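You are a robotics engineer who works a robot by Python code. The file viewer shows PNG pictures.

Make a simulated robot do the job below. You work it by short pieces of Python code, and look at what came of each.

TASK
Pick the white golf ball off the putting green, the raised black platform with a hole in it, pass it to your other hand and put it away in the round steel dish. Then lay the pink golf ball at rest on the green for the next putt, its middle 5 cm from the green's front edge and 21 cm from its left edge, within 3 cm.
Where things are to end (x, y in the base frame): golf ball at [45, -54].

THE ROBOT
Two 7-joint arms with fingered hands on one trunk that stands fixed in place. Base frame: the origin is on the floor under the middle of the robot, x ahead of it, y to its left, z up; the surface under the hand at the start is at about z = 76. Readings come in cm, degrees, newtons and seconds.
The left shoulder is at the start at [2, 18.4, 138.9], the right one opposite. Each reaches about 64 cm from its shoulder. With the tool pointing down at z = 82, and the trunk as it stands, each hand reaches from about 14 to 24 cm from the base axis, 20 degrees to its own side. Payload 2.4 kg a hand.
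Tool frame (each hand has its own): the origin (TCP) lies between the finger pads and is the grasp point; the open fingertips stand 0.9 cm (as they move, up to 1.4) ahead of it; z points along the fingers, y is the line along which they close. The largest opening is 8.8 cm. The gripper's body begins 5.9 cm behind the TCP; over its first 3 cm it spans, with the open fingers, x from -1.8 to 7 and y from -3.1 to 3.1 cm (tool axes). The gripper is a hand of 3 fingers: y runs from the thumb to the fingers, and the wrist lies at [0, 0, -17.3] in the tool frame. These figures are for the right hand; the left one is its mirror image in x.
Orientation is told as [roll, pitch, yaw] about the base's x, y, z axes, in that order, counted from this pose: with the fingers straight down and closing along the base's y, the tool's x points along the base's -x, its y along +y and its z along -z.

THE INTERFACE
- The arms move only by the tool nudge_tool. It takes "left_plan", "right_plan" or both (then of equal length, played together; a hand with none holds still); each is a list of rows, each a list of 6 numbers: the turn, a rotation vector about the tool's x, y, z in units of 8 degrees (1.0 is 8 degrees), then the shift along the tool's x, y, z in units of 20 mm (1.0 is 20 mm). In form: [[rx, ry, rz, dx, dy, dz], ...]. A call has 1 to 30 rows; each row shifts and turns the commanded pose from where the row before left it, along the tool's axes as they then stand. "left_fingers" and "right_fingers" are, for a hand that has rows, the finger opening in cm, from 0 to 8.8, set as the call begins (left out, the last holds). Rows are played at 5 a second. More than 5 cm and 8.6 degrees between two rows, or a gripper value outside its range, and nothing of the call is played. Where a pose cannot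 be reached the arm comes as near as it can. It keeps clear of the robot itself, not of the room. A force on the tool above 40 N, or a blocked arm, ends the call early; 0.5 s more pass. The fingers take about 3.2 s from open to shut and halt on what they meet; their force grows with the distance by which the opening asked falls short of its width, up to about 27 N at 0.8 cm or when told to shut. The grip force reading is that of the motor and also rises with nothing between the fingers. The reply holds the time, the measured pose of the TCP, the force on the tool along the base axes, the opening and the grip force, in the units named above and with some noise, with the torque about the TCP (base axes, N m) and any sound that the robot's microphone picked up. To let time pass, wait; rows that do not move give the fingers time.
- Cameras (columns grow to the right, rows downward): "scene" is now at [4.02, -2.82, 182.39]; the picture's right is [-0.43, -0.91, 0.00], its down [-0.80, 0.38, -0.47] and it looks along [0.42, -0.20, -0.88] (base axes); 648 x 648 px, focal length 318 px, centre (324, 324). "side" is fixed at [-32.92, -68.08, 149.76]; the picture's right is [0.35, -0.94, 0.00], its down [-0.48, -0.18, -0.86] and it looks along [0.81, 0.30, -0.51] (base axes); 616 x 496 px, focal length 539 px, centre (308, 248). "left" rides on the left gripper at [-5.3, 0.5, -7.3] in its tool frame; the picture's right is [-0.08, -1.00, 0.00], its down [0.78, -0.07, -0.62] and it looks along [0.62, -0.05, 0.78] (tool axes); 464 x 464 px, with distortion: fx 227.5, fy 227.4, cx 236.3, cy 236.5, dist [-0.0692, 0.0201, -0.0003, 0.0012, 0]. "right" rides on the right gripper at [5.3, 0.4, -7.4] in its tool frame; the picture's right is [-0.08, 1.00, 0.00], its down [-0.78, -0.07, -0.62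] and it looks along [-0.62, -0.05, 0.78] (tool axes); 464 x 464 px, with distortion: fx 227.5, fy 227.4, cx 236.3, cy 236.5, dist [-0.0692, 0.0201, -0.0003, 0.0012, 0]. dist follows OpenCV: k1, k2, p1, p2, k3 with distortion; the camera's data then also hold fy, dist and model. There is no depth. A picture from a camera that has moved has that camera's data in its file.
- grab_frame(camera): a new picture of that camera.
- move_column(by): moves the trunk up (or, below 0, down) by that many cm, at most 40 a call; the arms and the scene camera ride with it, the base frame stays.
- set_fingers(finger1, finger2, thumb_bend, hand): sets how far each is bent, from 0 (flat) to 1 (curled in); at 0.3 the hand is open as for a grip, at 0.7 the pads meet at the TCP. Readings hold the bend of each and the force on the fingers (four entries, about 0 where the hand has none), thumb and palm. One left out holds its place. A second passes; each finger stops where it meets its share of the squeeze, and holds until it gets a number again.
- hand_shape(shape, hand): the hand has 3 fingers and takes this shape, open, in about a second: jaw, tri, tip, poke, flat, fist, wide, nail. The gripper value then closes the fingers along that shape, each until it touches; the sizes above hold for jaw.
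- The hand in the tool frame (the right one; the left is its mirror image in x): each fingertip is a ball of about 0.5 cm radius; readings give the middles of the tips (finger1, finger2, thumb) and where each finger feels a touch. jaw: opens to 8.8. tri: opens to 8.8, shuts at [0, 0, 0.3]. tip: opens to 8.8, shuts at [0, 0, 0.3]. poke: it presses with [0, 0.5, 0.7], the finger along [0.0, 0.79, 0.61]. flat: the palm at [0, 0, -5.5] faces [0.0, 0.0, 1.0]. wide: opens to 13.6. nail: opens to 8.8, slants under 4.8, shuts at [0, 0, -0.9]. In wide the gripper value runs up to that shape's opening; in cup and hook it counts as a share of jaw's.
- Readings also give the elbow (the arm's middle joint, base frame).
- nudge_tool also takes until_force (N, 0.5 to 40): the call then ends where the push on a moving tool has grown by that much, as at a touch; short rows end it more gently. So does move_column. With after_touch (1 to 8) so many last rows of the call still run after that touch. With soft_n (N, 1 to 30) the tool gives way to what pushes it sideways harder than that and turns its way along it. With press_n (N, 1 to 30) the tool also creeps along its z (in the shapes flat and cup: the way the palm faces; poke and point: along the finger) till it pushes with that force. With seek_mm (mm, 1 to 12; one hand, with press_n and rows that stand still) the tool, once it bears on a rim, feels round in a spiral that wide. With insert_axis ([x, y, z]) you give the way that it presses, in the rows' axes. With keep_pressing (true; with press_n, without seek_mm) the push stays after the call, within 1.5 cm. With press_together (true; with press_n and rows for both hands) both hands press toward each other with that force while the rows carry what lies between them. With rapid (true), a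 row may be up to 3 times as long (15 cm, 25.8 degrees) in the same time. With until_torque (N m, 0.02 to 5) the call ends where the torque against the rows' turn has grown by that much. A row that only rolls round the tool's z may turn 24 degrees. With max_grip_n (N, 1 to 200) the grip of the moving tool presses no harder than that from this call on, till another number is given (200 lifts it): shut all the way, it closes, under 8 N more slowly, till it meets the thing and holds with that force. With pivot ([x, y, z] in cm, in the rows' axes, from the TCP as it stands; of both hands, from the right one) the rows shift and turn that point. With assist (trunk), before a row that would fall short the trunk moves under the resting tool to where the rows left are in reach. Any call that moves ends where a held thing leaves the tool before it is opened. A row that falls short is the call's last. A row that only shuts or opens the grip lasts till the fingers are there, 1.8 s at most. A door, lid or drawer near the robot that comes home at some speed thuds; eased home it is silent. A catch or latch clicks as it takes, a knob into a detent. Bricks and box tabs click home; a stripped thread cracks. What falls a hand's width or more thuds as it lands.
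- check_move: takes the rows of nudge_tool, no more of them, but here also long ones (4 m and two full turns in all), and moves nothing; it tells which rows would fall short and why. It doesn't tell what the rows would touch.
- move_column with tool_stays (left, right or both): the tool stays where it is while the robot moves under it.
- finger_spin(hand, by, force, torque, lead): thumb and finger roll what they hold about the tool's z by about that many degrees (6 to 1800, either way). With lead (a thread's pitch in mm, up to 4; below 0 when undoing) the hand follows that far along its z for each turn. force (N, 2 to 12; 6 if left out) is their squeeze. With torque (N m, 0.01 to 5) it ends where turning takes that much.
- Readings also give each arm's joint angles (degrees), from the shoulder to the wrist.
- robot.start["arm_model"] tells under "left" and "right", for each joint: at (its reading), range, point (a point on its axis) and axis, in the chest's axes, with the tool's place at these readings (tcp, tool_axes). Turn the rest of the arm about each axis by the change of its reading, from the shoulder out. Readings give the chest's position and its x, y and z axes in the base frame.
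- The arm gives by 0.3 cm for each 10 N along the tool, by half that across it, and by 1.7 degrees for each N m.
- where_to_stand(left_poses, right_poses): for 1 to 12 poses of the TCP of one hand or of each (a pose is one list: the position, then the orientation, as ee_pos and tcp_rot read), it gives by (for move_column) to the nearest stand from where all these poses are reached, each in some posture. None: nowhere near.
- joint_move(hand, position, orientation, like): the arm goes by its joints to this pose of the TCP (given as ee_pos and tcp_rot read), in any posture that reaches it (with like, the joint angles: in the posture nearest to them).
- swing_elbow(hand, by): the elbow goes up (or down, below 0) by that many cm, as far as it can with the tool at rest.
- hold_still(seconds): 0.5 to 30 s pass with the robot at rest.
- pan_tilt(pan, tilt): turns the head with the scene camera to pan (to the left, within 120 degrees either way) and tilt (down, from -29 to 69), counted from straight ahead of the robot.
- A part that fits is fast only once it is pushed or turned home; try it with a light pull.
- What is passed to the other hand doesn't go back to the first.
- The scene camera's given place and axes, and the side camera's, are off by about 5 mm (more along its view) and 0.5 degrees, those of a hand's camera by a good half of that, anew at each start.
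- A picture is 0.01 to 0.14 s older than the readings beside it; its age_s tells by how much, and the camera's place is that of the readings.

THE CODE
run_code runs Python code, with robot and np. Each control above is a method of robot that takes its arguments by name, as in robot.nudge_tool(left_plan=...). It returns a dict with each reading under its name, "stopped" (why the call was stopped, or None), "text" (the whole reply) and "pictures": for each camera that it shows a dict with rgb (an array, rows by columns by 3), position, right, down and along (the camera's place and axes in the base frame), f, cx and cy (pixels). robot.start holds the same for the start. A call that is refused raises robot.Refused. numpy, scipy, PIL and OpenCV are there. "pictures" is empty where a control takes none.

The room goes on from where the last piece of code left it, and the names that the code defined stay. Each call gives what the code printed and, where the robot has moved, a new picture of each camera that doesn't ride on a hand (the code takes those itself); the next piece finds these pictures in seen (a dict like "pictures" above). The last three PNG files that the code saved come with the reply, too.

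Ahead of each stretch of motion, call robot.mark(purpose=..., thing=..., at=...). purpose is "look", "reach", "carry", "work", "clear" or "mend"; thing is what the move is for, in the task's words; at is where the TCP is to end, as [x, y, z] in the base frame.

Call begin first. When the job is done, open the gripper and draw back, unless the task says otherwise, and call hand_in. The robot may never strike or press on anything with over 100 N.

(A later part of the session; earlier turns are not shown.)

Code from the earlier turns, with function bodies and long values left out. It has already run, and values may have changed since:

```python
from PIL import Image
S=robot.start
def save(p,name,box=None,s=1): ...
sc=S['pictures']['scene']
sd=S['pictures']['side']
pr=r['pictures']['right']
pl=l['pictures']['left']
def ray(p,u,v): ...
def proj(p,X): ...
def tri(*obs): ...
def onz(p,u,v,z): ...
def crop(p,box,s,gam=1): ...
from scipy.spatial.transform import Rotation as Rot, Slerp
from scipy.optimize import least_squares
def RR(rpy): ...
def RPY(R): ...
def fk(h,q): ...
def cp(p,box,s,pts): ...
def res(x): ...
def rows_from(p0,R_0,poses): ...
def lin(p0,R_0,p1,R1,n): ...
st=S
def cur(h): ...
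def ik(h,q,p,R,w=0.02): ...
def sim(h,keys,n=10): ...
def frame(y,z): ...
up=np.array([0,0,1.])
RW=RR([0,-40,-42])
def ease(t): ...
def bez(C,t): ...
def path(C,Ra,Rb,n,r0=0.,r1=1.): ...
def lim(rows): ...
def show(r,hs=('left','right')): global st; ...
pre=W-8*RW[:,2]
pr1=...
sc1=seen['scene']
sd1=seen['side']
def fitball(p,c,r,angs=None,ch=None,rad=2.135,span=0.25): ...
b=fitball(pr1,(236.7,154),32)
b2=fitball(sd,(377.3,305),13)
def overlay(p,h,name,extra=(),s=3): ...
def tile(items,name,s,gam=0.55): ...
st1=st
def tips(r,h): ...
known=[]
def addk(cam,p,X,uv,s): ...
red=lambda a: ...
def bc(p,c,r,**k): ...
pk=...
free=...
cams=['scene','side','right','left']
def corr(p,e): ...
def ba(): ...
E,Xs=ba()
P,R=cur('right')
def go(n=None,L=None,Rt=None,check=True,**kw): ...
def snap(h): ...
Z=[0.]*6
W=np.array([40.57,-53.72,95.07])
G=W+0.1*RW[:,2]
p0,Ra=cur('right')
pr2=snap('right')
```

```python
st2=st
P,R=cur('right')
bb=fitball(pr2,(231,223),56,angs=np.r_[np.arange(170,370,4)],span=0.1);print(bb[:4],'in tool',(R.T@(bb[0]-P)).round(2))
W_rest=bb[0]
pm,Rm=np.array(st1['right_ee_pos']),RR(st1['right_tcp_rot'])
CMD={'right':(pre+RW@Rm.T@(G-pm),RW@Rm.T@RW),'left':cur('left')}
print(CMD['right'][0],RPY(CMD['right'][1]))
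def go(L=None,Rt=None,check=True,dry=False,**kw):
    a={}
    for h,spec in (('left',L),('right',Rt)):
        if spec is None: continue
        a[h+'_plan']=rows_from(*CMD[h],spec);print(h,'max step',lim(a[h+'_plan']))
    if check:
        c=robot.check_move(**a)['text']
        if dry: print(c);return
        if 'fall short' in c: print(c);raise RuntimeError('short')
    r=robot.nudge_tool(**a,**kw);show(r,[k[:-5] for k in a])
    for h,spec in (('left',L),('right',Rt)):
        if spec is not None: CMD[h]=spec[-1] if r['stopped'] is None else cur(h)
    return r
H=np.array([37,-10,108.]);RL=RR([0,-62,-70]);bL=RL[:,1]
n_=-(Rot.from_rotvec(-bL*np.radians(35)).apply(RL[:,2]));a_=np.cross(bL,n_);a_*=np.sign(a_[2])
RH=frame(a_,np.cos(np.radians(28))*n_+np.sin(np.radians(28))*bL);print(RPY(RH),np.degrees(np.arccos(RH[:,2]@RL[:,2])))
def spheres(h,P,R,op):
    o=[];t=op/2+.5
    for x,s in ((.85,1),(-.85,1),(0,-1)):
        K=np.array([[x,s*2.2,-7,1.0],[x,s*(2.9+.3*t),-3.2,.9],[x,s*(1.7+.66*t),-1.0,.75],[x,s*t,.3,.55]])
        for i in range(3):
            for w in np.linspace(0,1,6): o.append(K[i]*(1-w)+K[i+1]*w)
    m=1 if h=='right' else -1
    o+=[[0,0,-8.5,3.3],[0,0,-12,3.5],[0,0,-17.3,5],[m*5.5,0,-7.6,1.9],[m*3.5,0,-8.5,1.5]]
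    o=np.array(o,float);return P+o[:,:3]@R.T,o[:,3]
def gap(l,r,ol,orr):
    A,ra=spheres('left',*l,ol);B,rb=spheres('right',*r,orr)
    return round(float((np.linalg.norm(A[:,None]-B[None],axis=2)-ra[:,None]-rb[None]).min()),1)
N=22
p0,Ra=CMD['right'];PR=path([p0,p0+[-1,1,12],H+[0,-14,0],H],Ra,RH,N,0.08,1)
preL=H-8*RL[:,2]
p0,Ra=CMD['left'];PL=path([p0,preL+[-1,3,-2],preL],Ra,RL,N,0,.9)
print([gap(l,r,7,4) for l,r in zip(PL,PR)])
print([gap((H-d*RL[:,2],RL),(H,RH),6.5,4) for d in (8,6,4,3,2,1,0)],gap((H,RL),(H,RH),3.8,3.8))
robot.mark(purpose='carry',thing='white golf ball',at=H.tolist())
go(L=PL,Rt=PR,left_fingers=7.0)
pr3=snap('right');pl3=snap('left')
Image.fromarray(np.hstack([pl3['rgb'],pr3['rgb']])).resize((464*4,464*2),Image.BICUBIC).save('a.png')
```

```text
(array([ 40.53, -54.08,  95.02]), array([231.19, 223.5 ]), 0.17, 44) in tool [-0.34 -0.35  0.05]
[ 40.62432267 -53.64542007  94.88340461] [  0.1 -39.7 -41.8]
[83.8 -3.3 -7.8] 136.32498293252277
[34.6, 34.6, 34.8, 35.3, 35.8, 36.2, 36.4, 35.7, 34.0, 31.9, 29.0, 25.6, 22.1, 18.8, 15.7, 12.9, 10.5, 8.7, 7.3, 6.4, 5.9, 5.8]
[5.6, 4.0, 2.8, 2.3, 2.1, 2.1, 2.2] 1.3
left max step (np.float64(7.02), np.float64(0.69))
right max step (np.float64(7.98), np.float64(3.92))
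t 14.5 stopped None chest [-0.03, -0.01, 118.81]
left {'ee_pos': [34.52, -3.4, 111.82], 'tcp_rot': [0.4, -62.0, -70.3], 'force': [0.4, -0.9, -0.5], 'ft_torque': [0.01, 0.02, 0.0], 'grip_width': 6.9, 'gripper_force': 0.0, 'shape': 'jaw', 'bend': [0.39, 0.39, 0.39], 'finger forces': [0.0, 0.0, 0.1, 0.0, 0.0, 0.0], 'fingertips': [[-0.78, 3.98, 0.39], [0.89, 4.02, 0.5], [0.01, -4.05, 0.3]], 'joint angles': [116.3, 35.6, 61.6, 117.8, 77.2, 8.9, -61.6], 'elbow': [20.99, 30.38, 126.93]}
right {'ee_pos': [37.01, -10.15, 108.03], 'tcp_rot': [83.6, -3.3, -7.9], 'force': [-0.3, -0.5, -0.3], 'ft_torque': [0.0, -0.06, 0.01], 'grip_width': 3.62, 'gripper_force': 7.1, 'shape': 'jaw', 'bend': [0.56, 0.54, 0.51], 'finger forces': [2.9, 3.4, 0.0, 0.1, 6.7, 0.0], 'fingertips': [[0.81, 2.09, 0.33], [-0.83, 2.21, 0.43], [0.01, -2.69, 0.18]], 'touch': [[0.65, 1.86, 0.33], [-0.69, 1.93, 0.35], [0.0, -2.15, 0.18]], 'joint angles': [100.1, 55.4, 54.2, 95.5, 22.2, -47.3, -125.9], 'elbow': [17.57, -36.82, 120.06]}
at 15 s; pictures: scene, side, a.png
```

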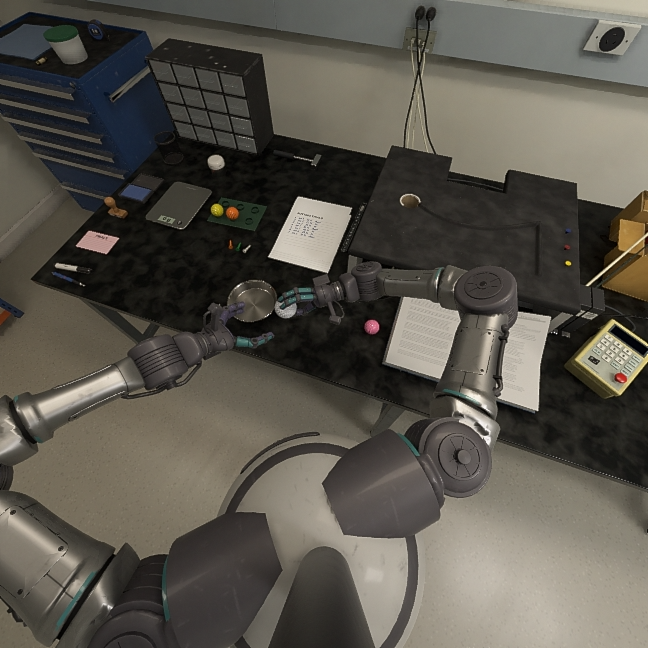

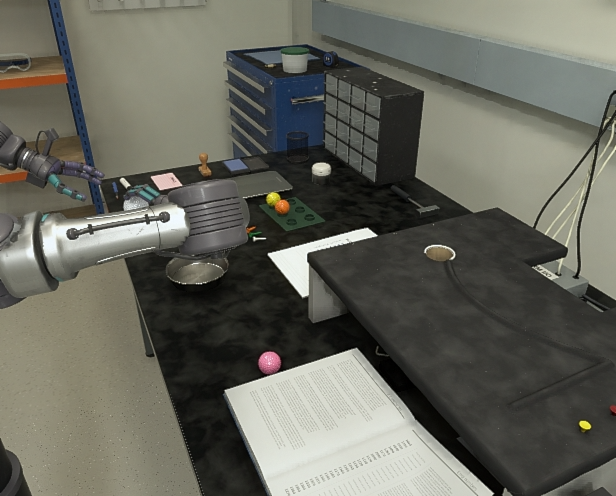

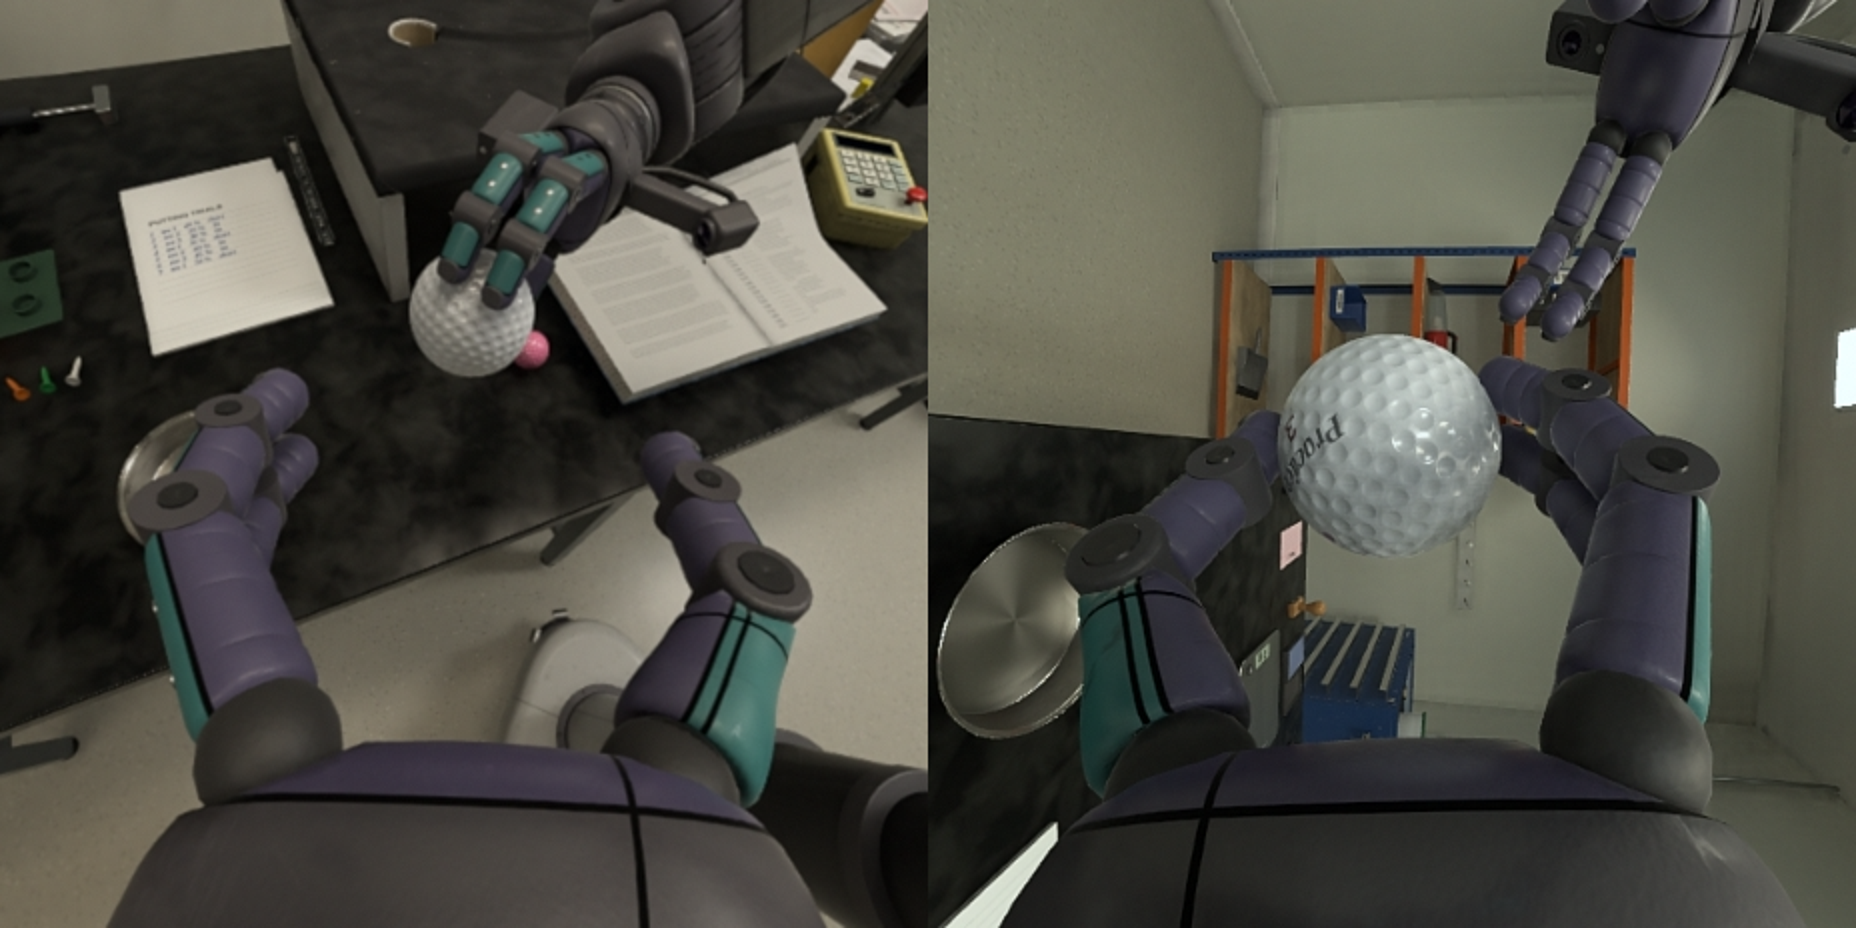

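```python
st3=st;sc3=corr(seen['scene'],E['scene']);sd3=corr(seen['side'],E['side'])
P,R=cur('right')
x1=fitball(pr3,(231,223),56,angs=np.r_[np.arange(130,170,4),np.arange(190,370,4)],span=0.1);print(x1[:4],(R.T@(x1[0]-P)).round(2))
x2=fitball(pl3,(236,156),31.5,angs=np.r_[np.arange(45,225,4),np.arange(-15,15,4)],span=0.15);print(x2[:4],(R.T@(x2[0]-P)).round(2))
print(tri((pr3,*x1[1]),(pl3,*x2[1])))
overlay(pl3,'left','a.png',[(t,.5) for t in tips(st,'right')]+[(x1[0],2.135)])
crop(sc3,(220,270,290,335),14,0.7).save('b.png')
crop(pr3,(0,250,100,380),9,0.7).save('c.png')
```

```text
(array([ 37.16, -10.15, 107.61]), array([230.87, 223.97]), 0.18, 44) [-0.12 -0.42  0.07]
(array([ 37.16,  -9.79, 107.71]), array([235.91, 157.16]), 0.17, 52) [-0.08 -0.28  0.41]
(array([ 37.25,  -9.98, 107.56]), [0.06, 0.06])
at 15 s; pictures: a.png, b.png, c.png
```

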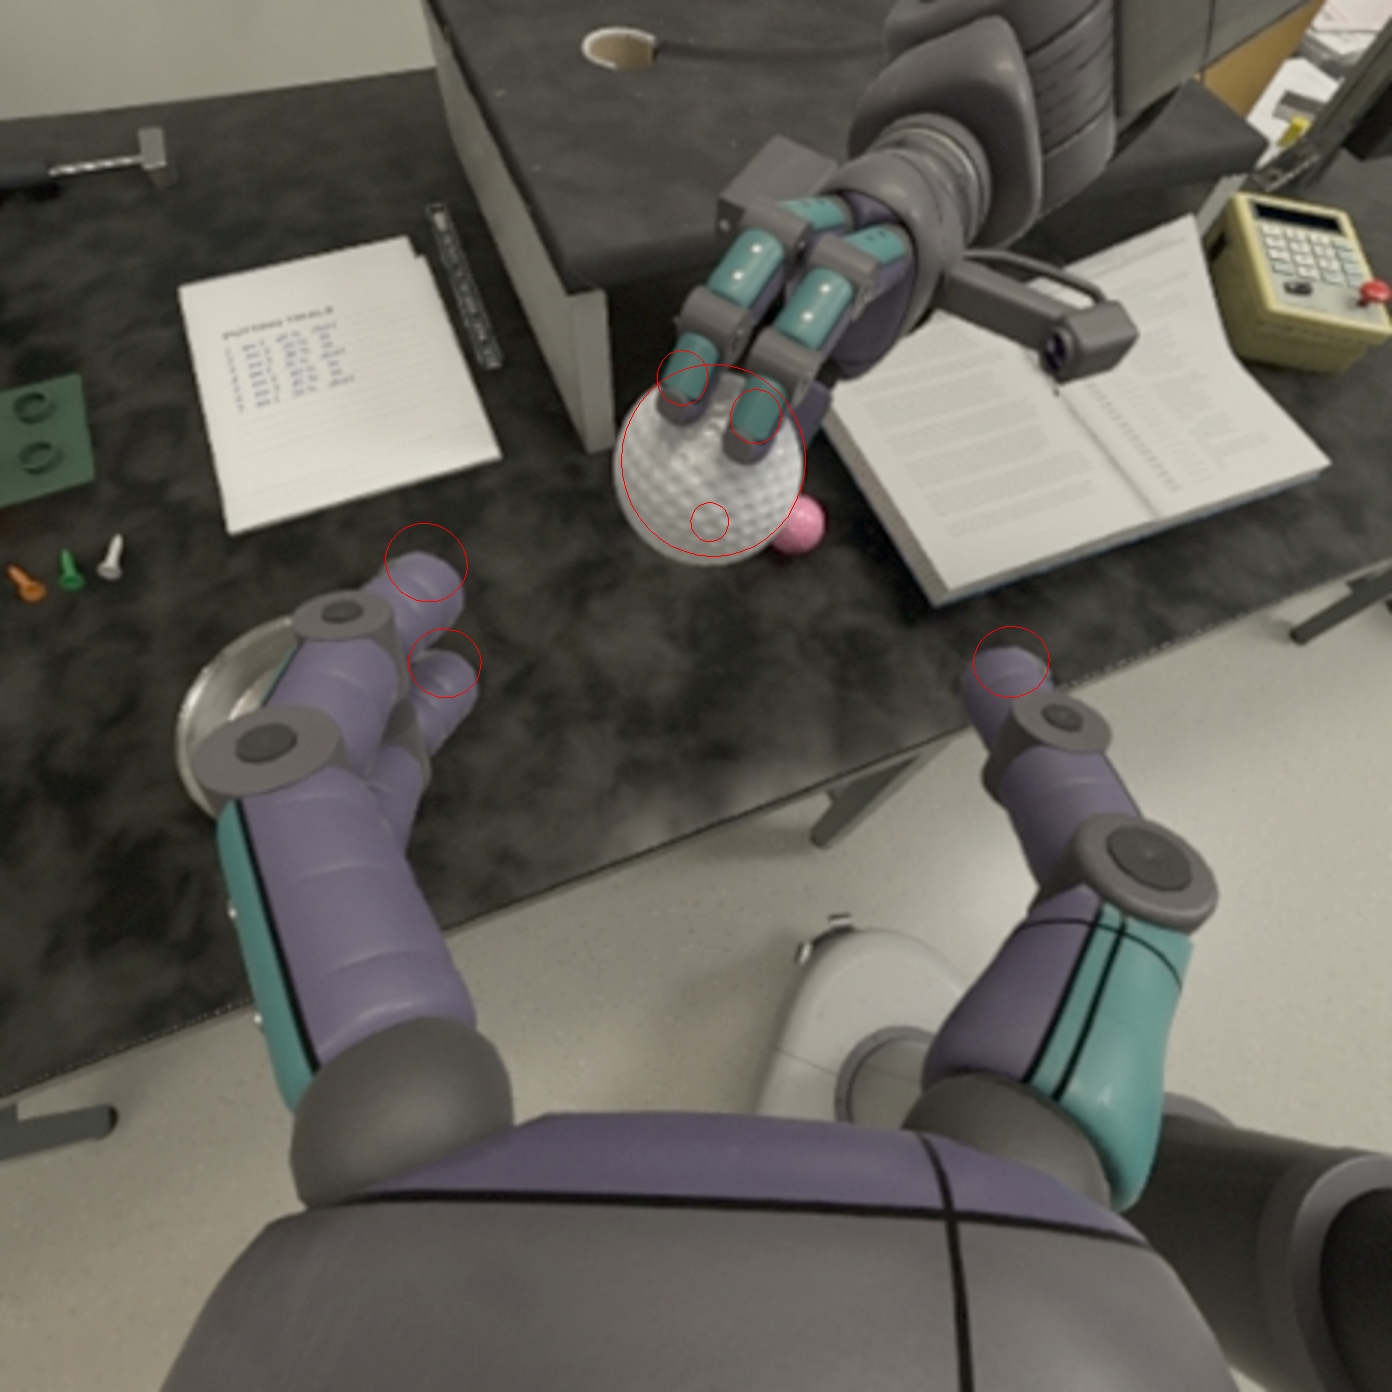

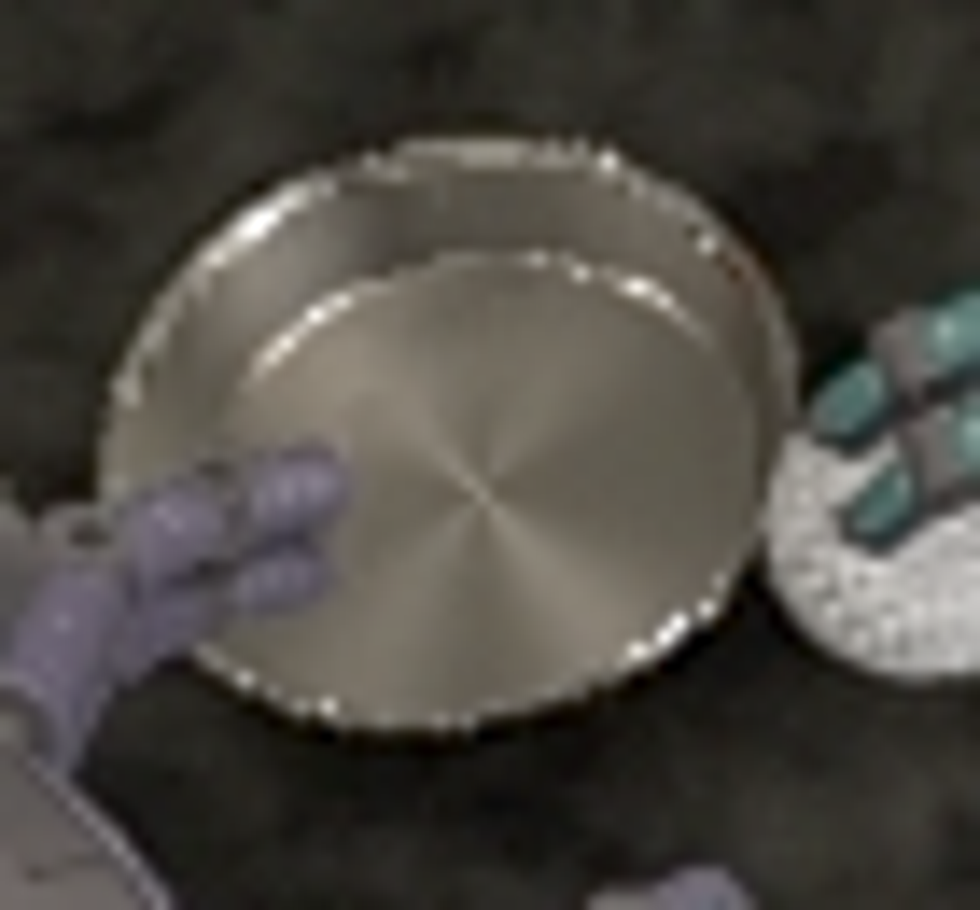

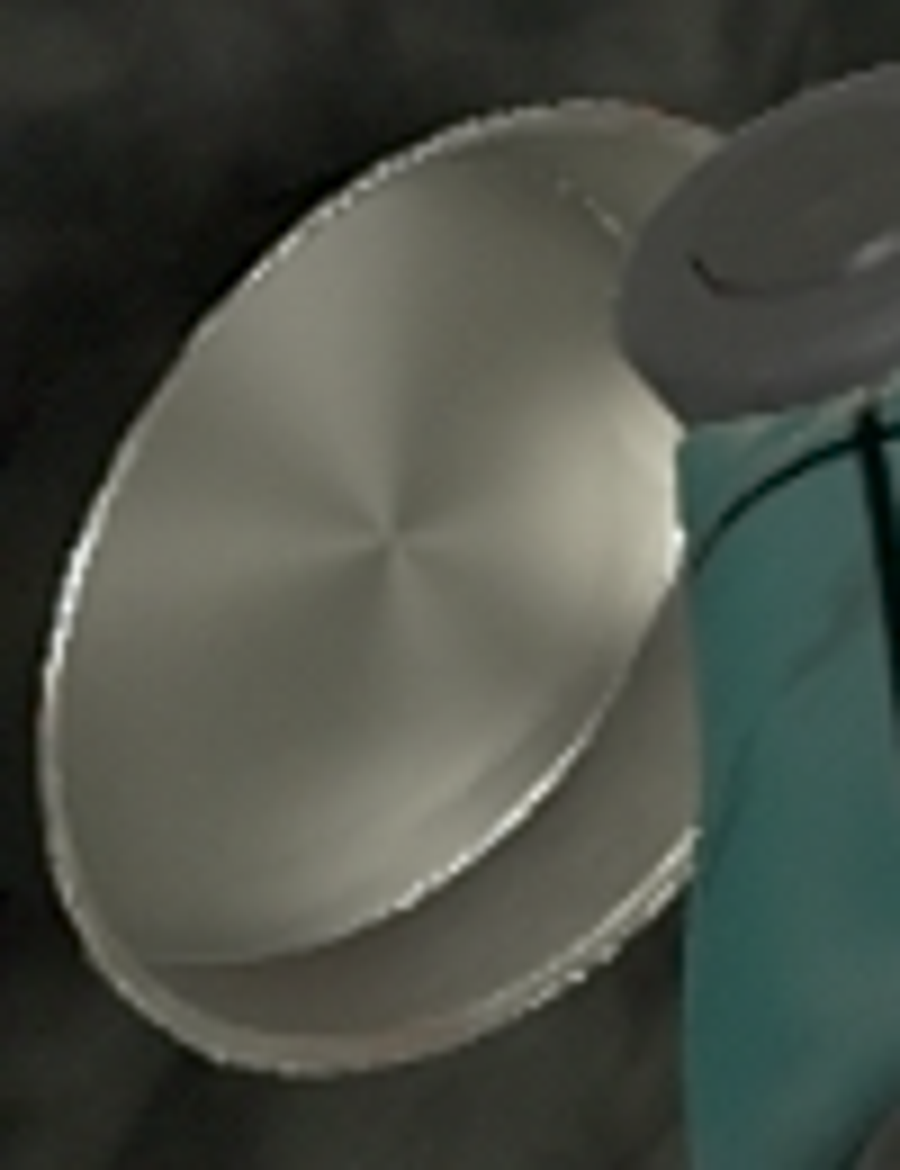

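```python
def intool(p,r,h):
    P,R=np.array(r[h+'_ee_pos']),RR(r[h+'_tcp_rot']);q=dict(p);q['position']=R.T@(p['position']-P)
    for k in('right','down','along'):q[k]=R.T@p[k]
    return q
for h in('left','right'):
    for i in range(3):
        g=robot.grab_frame(camera=h);p=g['pictures'][h]
        print(h,p['position'],intool(p,st,h)['position'].round(2),intool(p,st,h)['along'].round(3),g.get(h+'_ee_pos'))
print(intool(pl,S,'left')['position'],intool(pr,S,'right')['position'],intool(pr1,st1,'right')['position'])
P,R=cur('left');print('ball in left tool',(R.T@(x2[0]-P)).round(2),(R.T@(x1[0]-P)).round(2))
sdc=corr(sd,E['side'])
rim=cp(sc3,(220,270),14,[(470,150),(608,162),(720,238),(785,350),(712,603),(640,650),(460,720),(328,708),(245,680),(128,385),(255,222)])+\
 cp(pr3,(0,250),9,[(690,130),(580,110),(420,155),(260,272),(150,410),(72,590),(50,800),(110,970),(220,1058),(400,1058),(560,980),(680,865)])+\
 cp(sdc,(160,240),14,[(95,420),(140,320),(255,243),(480,160),(720,160),(870,215),(950,330),(935,425),(800,528),(630,597),(450,612),(330,608),(235,583),(115,512)])+\
 cp(pl3,(0,0),3,[(280,622),(225,655),(188,705),(182,760),(205,805)])
f=least_squares(res,[59,-6,80,7]);print('rim',f.x.round(2),np.round(f.fun,1))
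fc=tri(*cp(sc3,(220,270),14,[(483,497)]),*cp(pr3,(0,250),9,[(392,540)]),*cp(sdc,(160,240),14,[(540,512)]));print('floor',fc)
print([np.linalg.norm(onz(*o,fc[0][2]+.1)[:2]-fc[0][:2]).round(2) for o in cp(pr3,(0,250),9,[(200,965),(420,890),(560,770),(678,540),(565,185)])])
```

```text
left [ 33.69   0.71 119.84] [-5.13  0.66 -7.42] [ 0.62  -0.054  0.783] None
left [ 33.69   0.71 119.84] [-5.13  0.66 -7.42] [ 0.62  -0.054  0.783] None
left [ 33.69   0.71 119.84] [-5.13  0.66 -7.42] [ 0.62  -0.054  0.783] None
right [ 30.63 -16.46 108.91] [ 5.39  0.39 -7.22] [-0.619 -0.051  0.784] None
right [ 30.63 -16.46 108.91] [ 5.39  0.39 -7.22] [-0.619 -0.051  0.784] None
right [ 30.63 -16.46 108.91] [ 5.39  0.39 -7.22] [-0.619 -0.051  0.784] None
[-5.46091671  0.50786764 -7.22089739] [ 5.19  0.7  -7.32] [ 5.45732229  0.58110828 -7.42199748]
ball in left tool [0.39 0.28 8.03] [0.32 0.15 8.37]
rim [60.65 -5.55 80.31  7.31] [-0.1  0.1 -0.1 -0.   0.1 -0.1  0.1 -0.   0.1 -0.  -0.  -0.1 -0.1 -0.1
 -0.   0.   0.   0.   0.1  0.2  0.1  0.1 -0.1 -0.1 -0.1 -0.2  0.3  0.3
  0.2 -0.   0.1 -0.1  0.  -0.1  0.  -0.   0.1 -0.4 -0.4 -0.1  0.1  0.3]
floor (array([60.5 , -5.6 , 77.59]), [0.1, 0.07, 0.04])
[np.float64(6.35), np.float64(6.2), np.float64(6.24), np.float64(6.21), np.float64(6.19)]
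at 15 s; pictures: none, as the robot has not moved
```

```python
p0,Ra=CMD['left'];GL=p0+Ra@np.array([0.2,0.25,8.15])
print(gap((GL,RL),CMD['right'],3.7,3.7))
robot.mark(purpose='reach',thing='white golf ball',at=GL.round(1).tolist())
go(L=path([p0,GL],Ra,RL,7),left_fingers=6.0)
if st['stopped'] is None and max(st['left_finger forces'])<1:
    show(robot.nudge_tool(left_plan=[Z],left_fingers=0,max_grip_n=10))
pr4=snap('right');pl4=snap('left')
Image.fromarray(np.hstack([pl4['rgb'],pr4['rgb']])).resize((464*4,464*2),Image.BICUBIC).save('a.png')
```

```text
1.6
left max step (np.float64(0.0), np.float64(1.78))
t 16.5 stopped None chest [-0.02, -0.02, 118.81]
left {'ee_pos': [37.3, -10.11, 107.86], 'tcp_rot': [0.4, -62.0, -70.3], 'force': [0.0, 0.2, 0.2], 'ft_torque': [0.0, 0.02, 0.0], 'grip_width': 5.79, 'gripper_force': 0.1, 'shape': 'jaw', 'bend': [0.43, 0.43, 0.44], 'finger forces': [0.1, 0.0, 0.0, 0.0, 0.0, 0.0], 'fingertips': [[-0.81, 3.51, 0.32], [0.84, 3.48, 0.33], [-0.01, -3.63, 0.32]], 'joint angles': [100.8, 20.5, 70.1, 101.4, 62.9, 12.9, -52.8], 'elbow': [25.05, 24.45, 122.53]}
t 18.3 stopped None chest [-0.02, -0.02, 118.81]
left {'ee_pos': [37.31, -10.11, 107.84], 'tcp_rot': [0.4, -62.0, -70.3], 'force': [1.1, 0.2, 0.5], 'mean force': [0.39, -0.16, -0.03], 'ft_torque': [0.03, -0.01, 0.0], 'grip_width': 3.62, 'gripper_force': 10.3, 'shape': 'jaw', 'bend': [0.54, 0.55, 0.52], 'finger forces': [5.1, 5.0, 0.1, 0.0, 9.4, 0.1], 'fingertips': [[-0.71, 2.31, 0.37], [0.9, 2.21, 0.33], [-0.02, -2.49, 0.19]], 'touch': [[-0.69, 2.04, 0.27], [0.68, 1.97, 0.32], [0.0, -2.19, 0.19]], 'joint angles': [100.8, 20.5, 70.1, 101.4, 62.9, 12.9, -52.8], 'elbow': [25.05, 24.45, 122.53]}
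right {'ee_pos': [37.0, -10.16, 108.04], 'tcp_rot': [83.6, -3.3, -7.9], 'force': [0.7, 0.2, 0.3], 'mean force': [-0.3, 0.01, -0.3], 'ft_torque': [0.0, 0.0, 0.02], 'grip_width': 3.62, 'gripper_force': 6.9, 'shape': 'jaw', 'bend': [0.55, 0.54, 0.51], 'finger forces': [3.0, 3.6, 0.0, 0.0, 6.5, 0.0], 'fingertips': [[0.81, 2.09, 0.33], [-0.83, 2.21, 0.43], [0.01, -2.69, 0.18]], 'touch': [[0.52, 1.8, 0.25], [-0.69, 1.93, 0.31], [-0.01, -2.21, 0.26]], 'joint angles': [100.2, 55.5, 54.2, 95.6, 22.2, -47.2, -125.9], 'elbow': [17.04, -37.02, 120.15]}
at 18 s; pictures: scene, side, a.png
```

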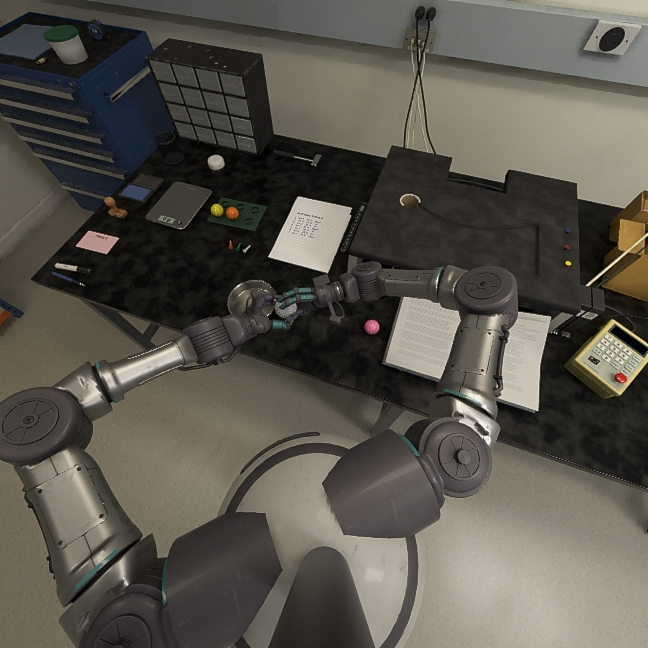

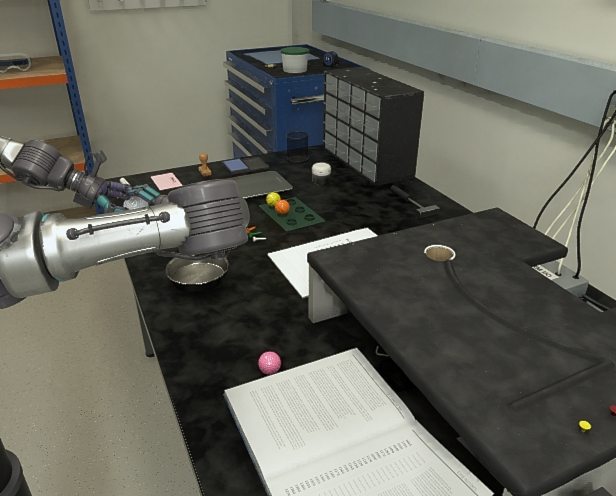

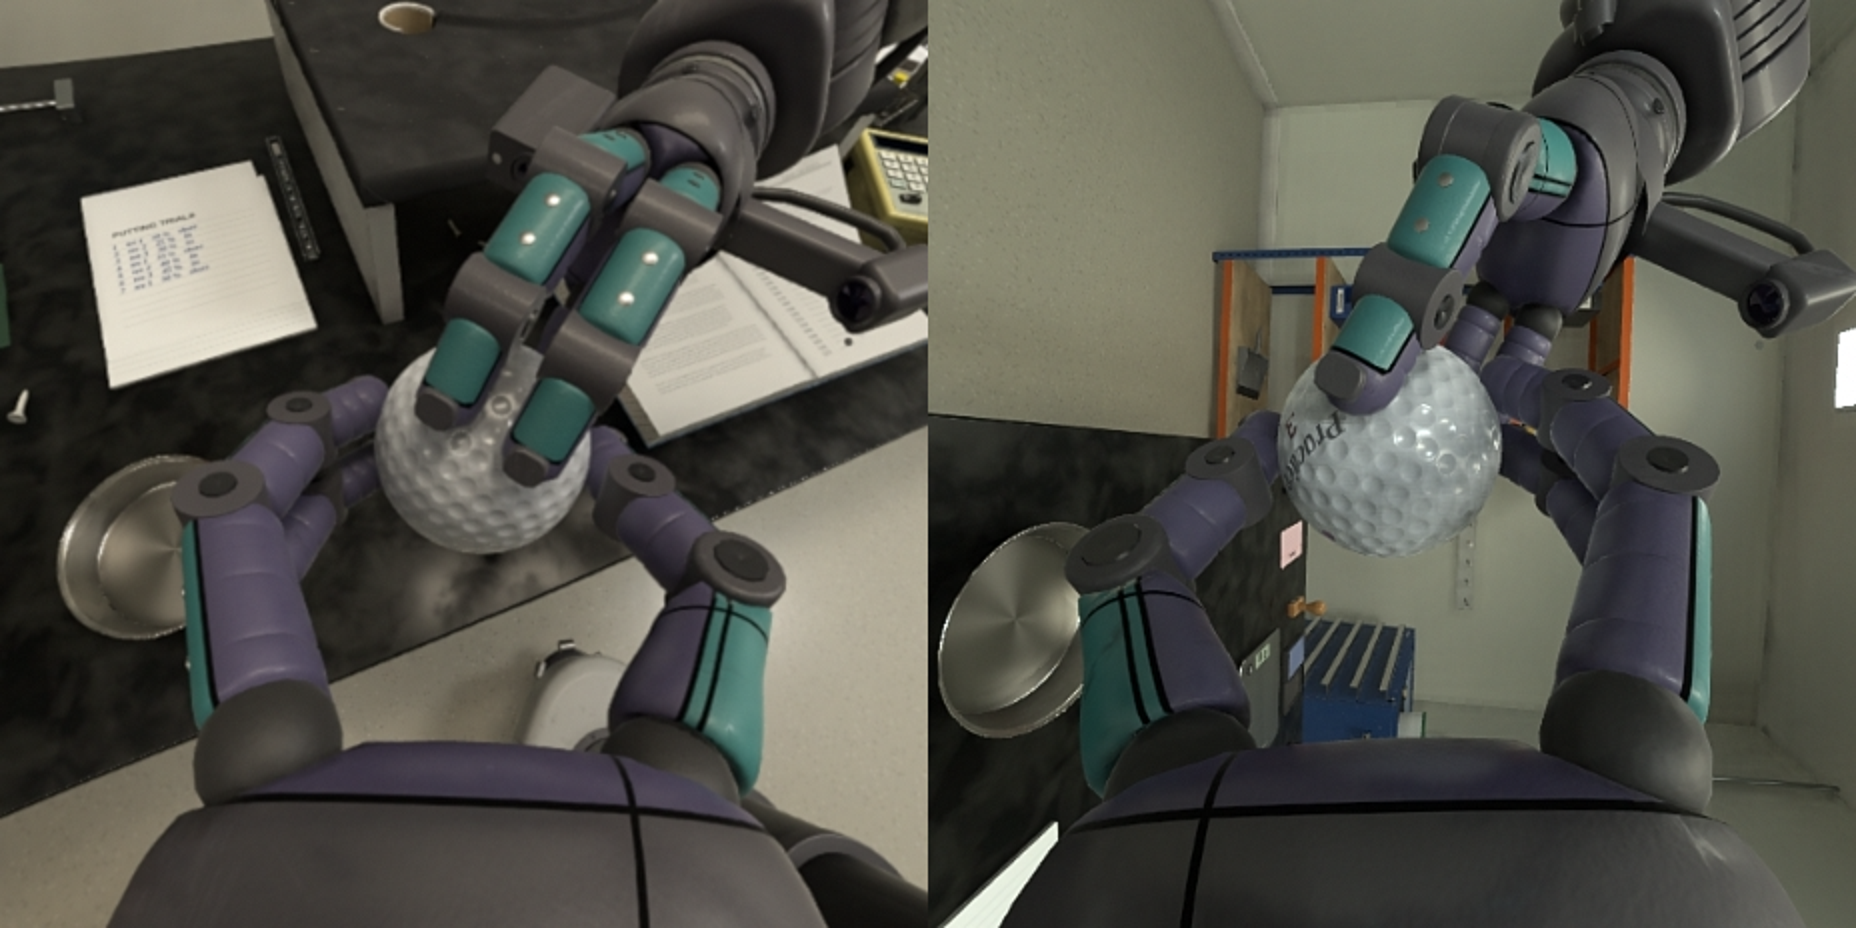

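```python
st4=st
D=np.array([60.6,-5.57]);sh=np.array([1.94,18.42]);u=(D-sh)/np.linalg.norm(D-sh);psi=np.degrees(np.arctan2(u[1],u[0]));v_=np.array([-u[1],u[0]])
def handpts(op):
    o=[];t=op/2+.5;d=t-2.3
    for x,s,k in ((.83,1,1),(-.83,1,1),(0,-1,1.12)):
        K=np.array([[x,s*1.9,-5.7,.9*k],[x,s*(3.4+.27*d),-3.0,.72*k],[x,s*(3.0+.65*d),-.9,.6*k],[x,s*t,.3,.52*k]])
        for i in range(3):
            for w in np.linspace(0,1,7): o.append(K[i]*(1-w)+K[i+1]*w)
        for j,hw,rr in ((1,.82*k,.62*k),(2,.68*k,.52*k)):
            for a in np.linspace(0,6.28,10):
                for sg in(1,-1): o.append([x+sg*hw,K[j,1]+rr*np.cos(a),K[j,2]+rr*np.sin(a),0])
    for y in np.linspace(-1.3,1.3,4):
        for z in(-7.2,-8,-9):o.append([0,y,z,1.8])
    for y in(-1.2,0,1.2):
        for z in(-8,-9,-10,-11):o.append([3.8,y,z,0]);o.append([2.8,y,z,0])
    return np.array(o,float)
HP=np.vstack([handpts(3.6),handpts(5.0)])
def dishgap(P,R):
    X=P+HP[:,:3]@R.T;q=np.c_[np.linalg.norm(X[:,:2]-D,axis=1),X[:,2]]
    a=np.array([6.4,77.6]);b_=np.array([7.3,80.25]);t=np.clip((q-a)@(b_-a)/((b_-a)@(b_-a)),0,1)
    return (np.linalg.norm(q-a-t[:,None]*(b_-a),axis=1)-.18-HP[:,3]).min()
out=[]
for tilt in range(50,76,3):
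  best=None
  for roll in range(-20,21,4):
    for lat in np.arange(-1.5,1.6,.5):
      for dy in(-10,0,10):
        R=RR([0,-tilt,psi+dy])@Rot.from_euler('z',roll,degrees=True).as_matrix()
        w0=D+lat*v_-17.35*R[:2,2]-sh;back=w0@u-np.sqrt(46.0**2-(w0@v_)**2)
        if np.hypot(back,lat)>4.2: continue
        xy=D-back*u+lat*v_
        z=82
        while z>79.4 and dishgap(np.r_[xy,z-.05],R)>0.0: z-=.05
        if best is None or z<best[0]: best=(round(z,2),tilt,roll,lat,dy,round(back,2))
  print(best)
```

```text
(80.2, 50, 8, np.float64(0.0), 0, np.float64(4.09))
(80.0, 53, 4, np.float64(-0.5), 0, np.float64(3.52))
(79.9, 56, 8, np.float64(0.5), 0, np.float64(2.99))
(79.75, 59, 16, np.float64(1.0), 10, np.float64(2.76))
(79.55, 62, 12, np.float64(0.5), 0, np.float64(2.06))
(79.5, 65, 12, np.float64(0.5), 0, np.float64(1.65))
(79.65, 68, 12, np.float64(0.5), 0, np.float64(1.29))
(79.9, 71, 8, np.float64(-1.0), 0, np.float64(0.98))
(80.2, 74, 4, np.float64(-1.0), -10, np.float64(0.99))
at 18 s; pictures: none, as the robot has not moved
```

```python
DROP=29
RD=RR([0,-64,psi])@Rot.from_euler('z',10,degrees=True).as_matrix()
PD=np.r_[D-1.95*u+0.35*v_,79.75];print(PD,dishgap(PD,RD))
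PK=np.array([37.82,-34.37,78.4]);RK=RR([0,-10,-20]);preK=PK-9*RK[:,2]
N=22
p0,Ra=CMD['right'];PR=path([p0,p0-16*Ra[:,2],preK+DROP*up],Ra,RK,N,0.12,1)
p0,Ra=CMD['left'];PL=[(p0,Ra)]*5+path([p0,PD+(DROP+3)*up],Ra,RD,N-5)
print([gap(l,r,3.7,6.5) for l,r in zip(PL,PR)])
go(L=PL,Rt=PR,dry=True)
robot.mark(purpose='clear',thing='white golf ball',at=(preK+DROP*up).round(1).tolist())
show(robot.nudge_tool(right_plan=[Z],right_fingers=6.5))
if st['left_gripper_force']>4 and st['right_grip_width']>6:
    robot.mark(purpose='carry',thing='white golf ball',at=PD.round(1).tolist())
    go(L=PL,Rt=PR)
pr5=snap('right');pl5=snap('left')
Image.fromarray(np.hstack([pl5['rgb'],pr5['rgb']])).resize((464*4,464*2),Image.BICUBIC).save('a.png')
```

```text
[58.92759212 -4.50790214 79.75      ] 0.05998867966838009
[2.5, 2.6, 2.6, 2.8, 3.4, 4.4, 5.5, 6.8, 8.3, 10.1, 11.9, 13.9, 16.0, 18.0, 19.9, 21.7, 23.3, 24.6, 25.8, 26.0, 26.1, 26.1]
left max step (np.float64(3.98), np.float64(2.05))
right max step (np.float64(6.82), np.float64(1.81))
every row is in reach
left fingertips at the last pose, as now bent (base frame): [[60.4, -2.9, 112.8], [59.8, -2.5, 111.4], [57.9, -6.9, 111.4]]
right fingertips at the last pose, as now bent (base frame): [[36.4, -31.7, 115.7], [37.9, -32.1, 116.0], [35.5, -36.4, 116.0]]
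t 19.9 stopped None chest [-0.02, -0.02, 118.81]
left {'ee_pos': [37.29, -10.1, 107.85], 'tcp_rot': [0.4, -62.0, -70.3], 'force': [0.0, -0.3, -0.5], 'mean force': [0.28, -0.14, -0.06], 'ft_torque': [0.02, 0.0, -0.01], 'grip_width': 3.62, 'gripper_force': 10.8, 'shape': 'jaw', 'bend': [0.54, 0.55, 0.52], 'finger forces': [4.9, 4.9, 0.0, 0.0, 9.7, 0.1], 'fingertips': [[-0.71, 2.31, 0.37], [0.9, 2.21, 0.33], [-0.02, -2.49, 0.19]], 'touch': [[-0.73, 2.01, 0.3], [0.71, 1.82, 0.33], [-0.03, -2.17, 0.15]], 'joint angles': [100.8, 20.5, 70.1, 101.4, 62.9, 12.9, -52.8], 'elbow': [25.05, 24.45, 122.53]}
right {'ee_pos': [37.02, -10.18, 108.04], 'tcp_rot': [83.6, -3.3, -7.9], 'force': [0.8, 0.0, 0.5], 'mean force': [-0.5, -0.1, 0.11], 'ft_torque': [-0.01, 0.02, 0.01], 'grip_width': 6.42, 'gripper_force': 0.0, 'shape': 'jaw', 'bend': [0.41, 0.41, 0.42], 'finger forces': [0.0, 0.0, 0.0, 0.0, 0.0, 0.1], 'fingertips': [[0.82, 3.79, 0.43], [-0.84, 3.8, 0.34], [0.04, -3.87, 0.24]], 'joint angles': [100.1, 55.5, 54.2, 95.5, 22.2, -47.2, -125.9], 'elbow': [17.04, -37.02, 120.15]}
left max step (np.float64(3.98), np.float64(2.05))
right max step (np.float64(6.82), np.float64(1.81))
t 24.8 stopped None chest [-0.03, -0.11, 118.99]
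left {'ee_pos': [58.87, -4.68, 111.86], 'tcp_rot': [19.6, -62.4, -44.2], 'force': [0.1, 0.0, -0.9], 'ft_torque': [-0.03, -0.03, 0.0], 'grip_width': 3.65, 'gripper_force': 10.3, 'shape': 'jaw', 'bend': [0.54, 0.55, 0.52], 'finger forces': [4.8, 5.0, 0.0, 0.1, 9.7, 0.1], 'fingertips': [[-0.71, 2.31, 0.37], [0.9, 2.21, 0.33], [-0.02, -2.49, 0.19]], 'touch': [[-0.69, 2.01, 0.32], [0.74, 1.91, 0.28], [-0.08, -2.24, 0.18]], 'joint angles': [94.5, -8.1, 75.3, 30.0, 75.0, 26.3, -65.6], 'elbow': [25.27, 12.51, 120.25]}
right {'ee_pos': [36.34, -33.96, 116.28], 'tcp_rot': [0.1, -10.2, -20.1], 'force': [0.4, 0.1, -0.4], 'ft_torque': [0.0, -0.01, -0.01], 'grip_width': 6.43, 'gripper_force': 0.0, 'shape': 'jaw', 'bend': [0.41, 0.4, 0.41], 'finger forces': [0.0, 0.0, 0.0, 0.1, 0.0, 0.0], 'fingertips': [[0.82, 3.79, 0.43], [-0.84, 3.8, 0.34], [0.04, -3.87, 0.24]], 'joint angles': [158.6, 38.1, 9.3, 85.1, -44.2, -69.0, -64.4], 'elbow': [11.3, -32.81, 135.67]}
at 25 s; pictures: scene, side, a.png
```

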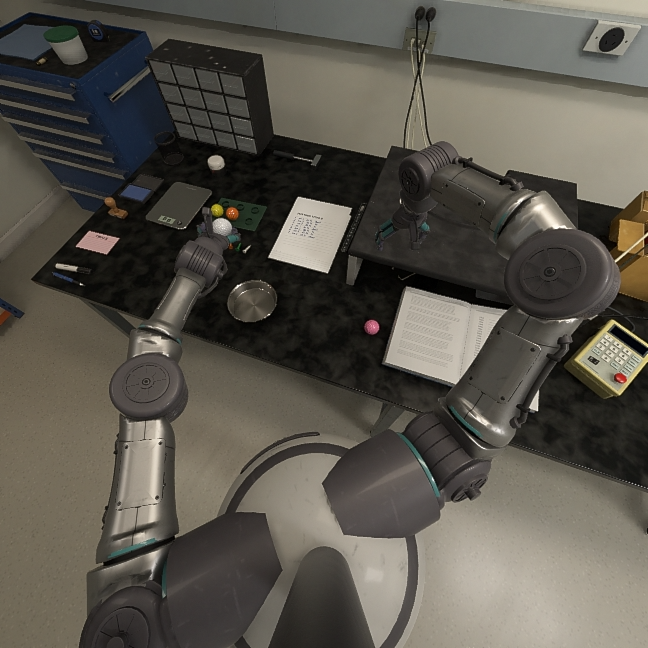

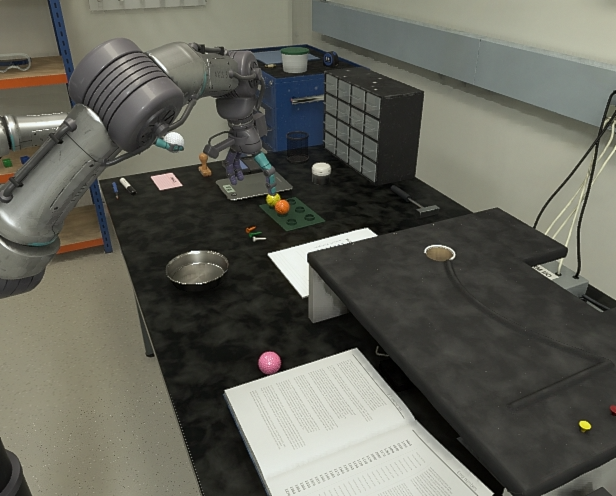

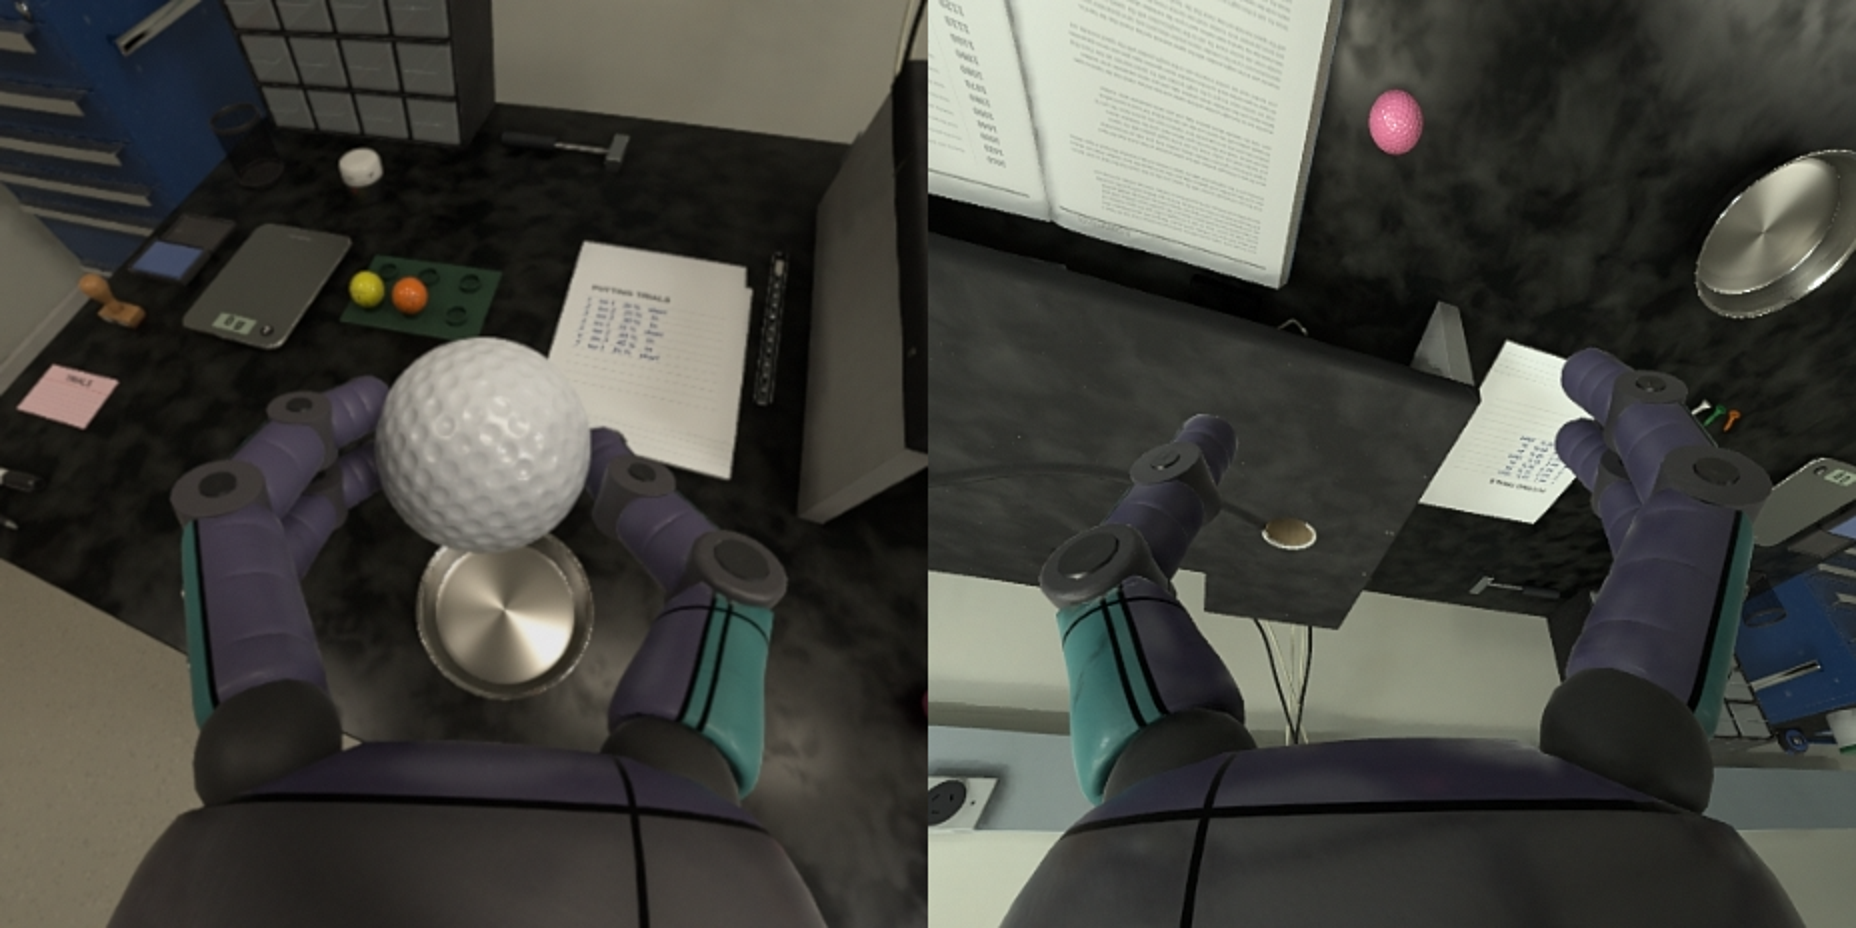

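```python
st5=st
robot.mark(purpose='carry',thing='white golf ball',at=PD.round(1).tolist())
show(robot.move_column(by=-DROP))
for h in CMD: CMD[h]=(CMD[h][0]-DROP*up,CMD[h][1])
pr6=snap('right');pl6=snap('left')
Image.fromarray(np.hstack([pl6['rgb'],pr6['rgb']])).resize((464*4,464*2),Image.BICUBIC).save('a.png')
sd6=snap('side');crop(sd6,(100,200,260,320),8,0.7).save('b.png')
```

```text
t 28.7 stopped None chest [0.01, -0.07, 89.87]
left {'ee_pos': [58.87, -4.56, 82.82], 'tcp_rot': [19.5, -62.3, -44.3], 'force': [1.2, -0.4, -1.0], 'ft_torque': [0.02, -0.01, 0.0], 'grip_width': 3.65, 'gripper_force': 10.2, 'shape': 'jaw', 'bend': [0.54, 0.55, 0.52], 'finger forces': [4.9, 5.0, 0.0, 0.0, 9.8, 0.1], 'fingertips': [[-0.71, 2.31, 0.37], [0.9, 2.21, 0.33], [-0.02, -2.49, 0.19]], 'touch': [[-0.68, 1.95, 0.27], [0.65, 1.9, 0.3], [-0.01, -2.23, 0.14]], 'joint angles': [94.6, -7.5, 76.3, 30.9, 73.4, 26.9, -64.9], 'elbow': [25.56, 12.81, 91.08]}
right {'ee_pos': [36.38, -33.83, 87.27], 'tcp_rot': [0.0, -10.2, -20.1], 'force': [-0.7, 0.2, -1.0], 'ft_torque': [-0.01, -0.02, -0.01], 'grip_width': 6.43, 'gripper_force': 0.0, 'shape': 'jaw', 'bend': [0.41, 0.4, 0.41], 'finger forces': [0.1, 0.0, 0.1, 0.0, 0.1, 0.0], 'fingertips': [[0.82, 3.79, 0.43], [-0.84, 3.8, 0.34], [0.04, -3.87, 0.24]], 'joint angles': [159.0, 37.1, 8.1, 85.1, -42.8, -68.5, -65.1], 'elbow': [11.24, -32.54, 107.06]}
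at 29 s; pictures: scene, side, a.png, b.png
```

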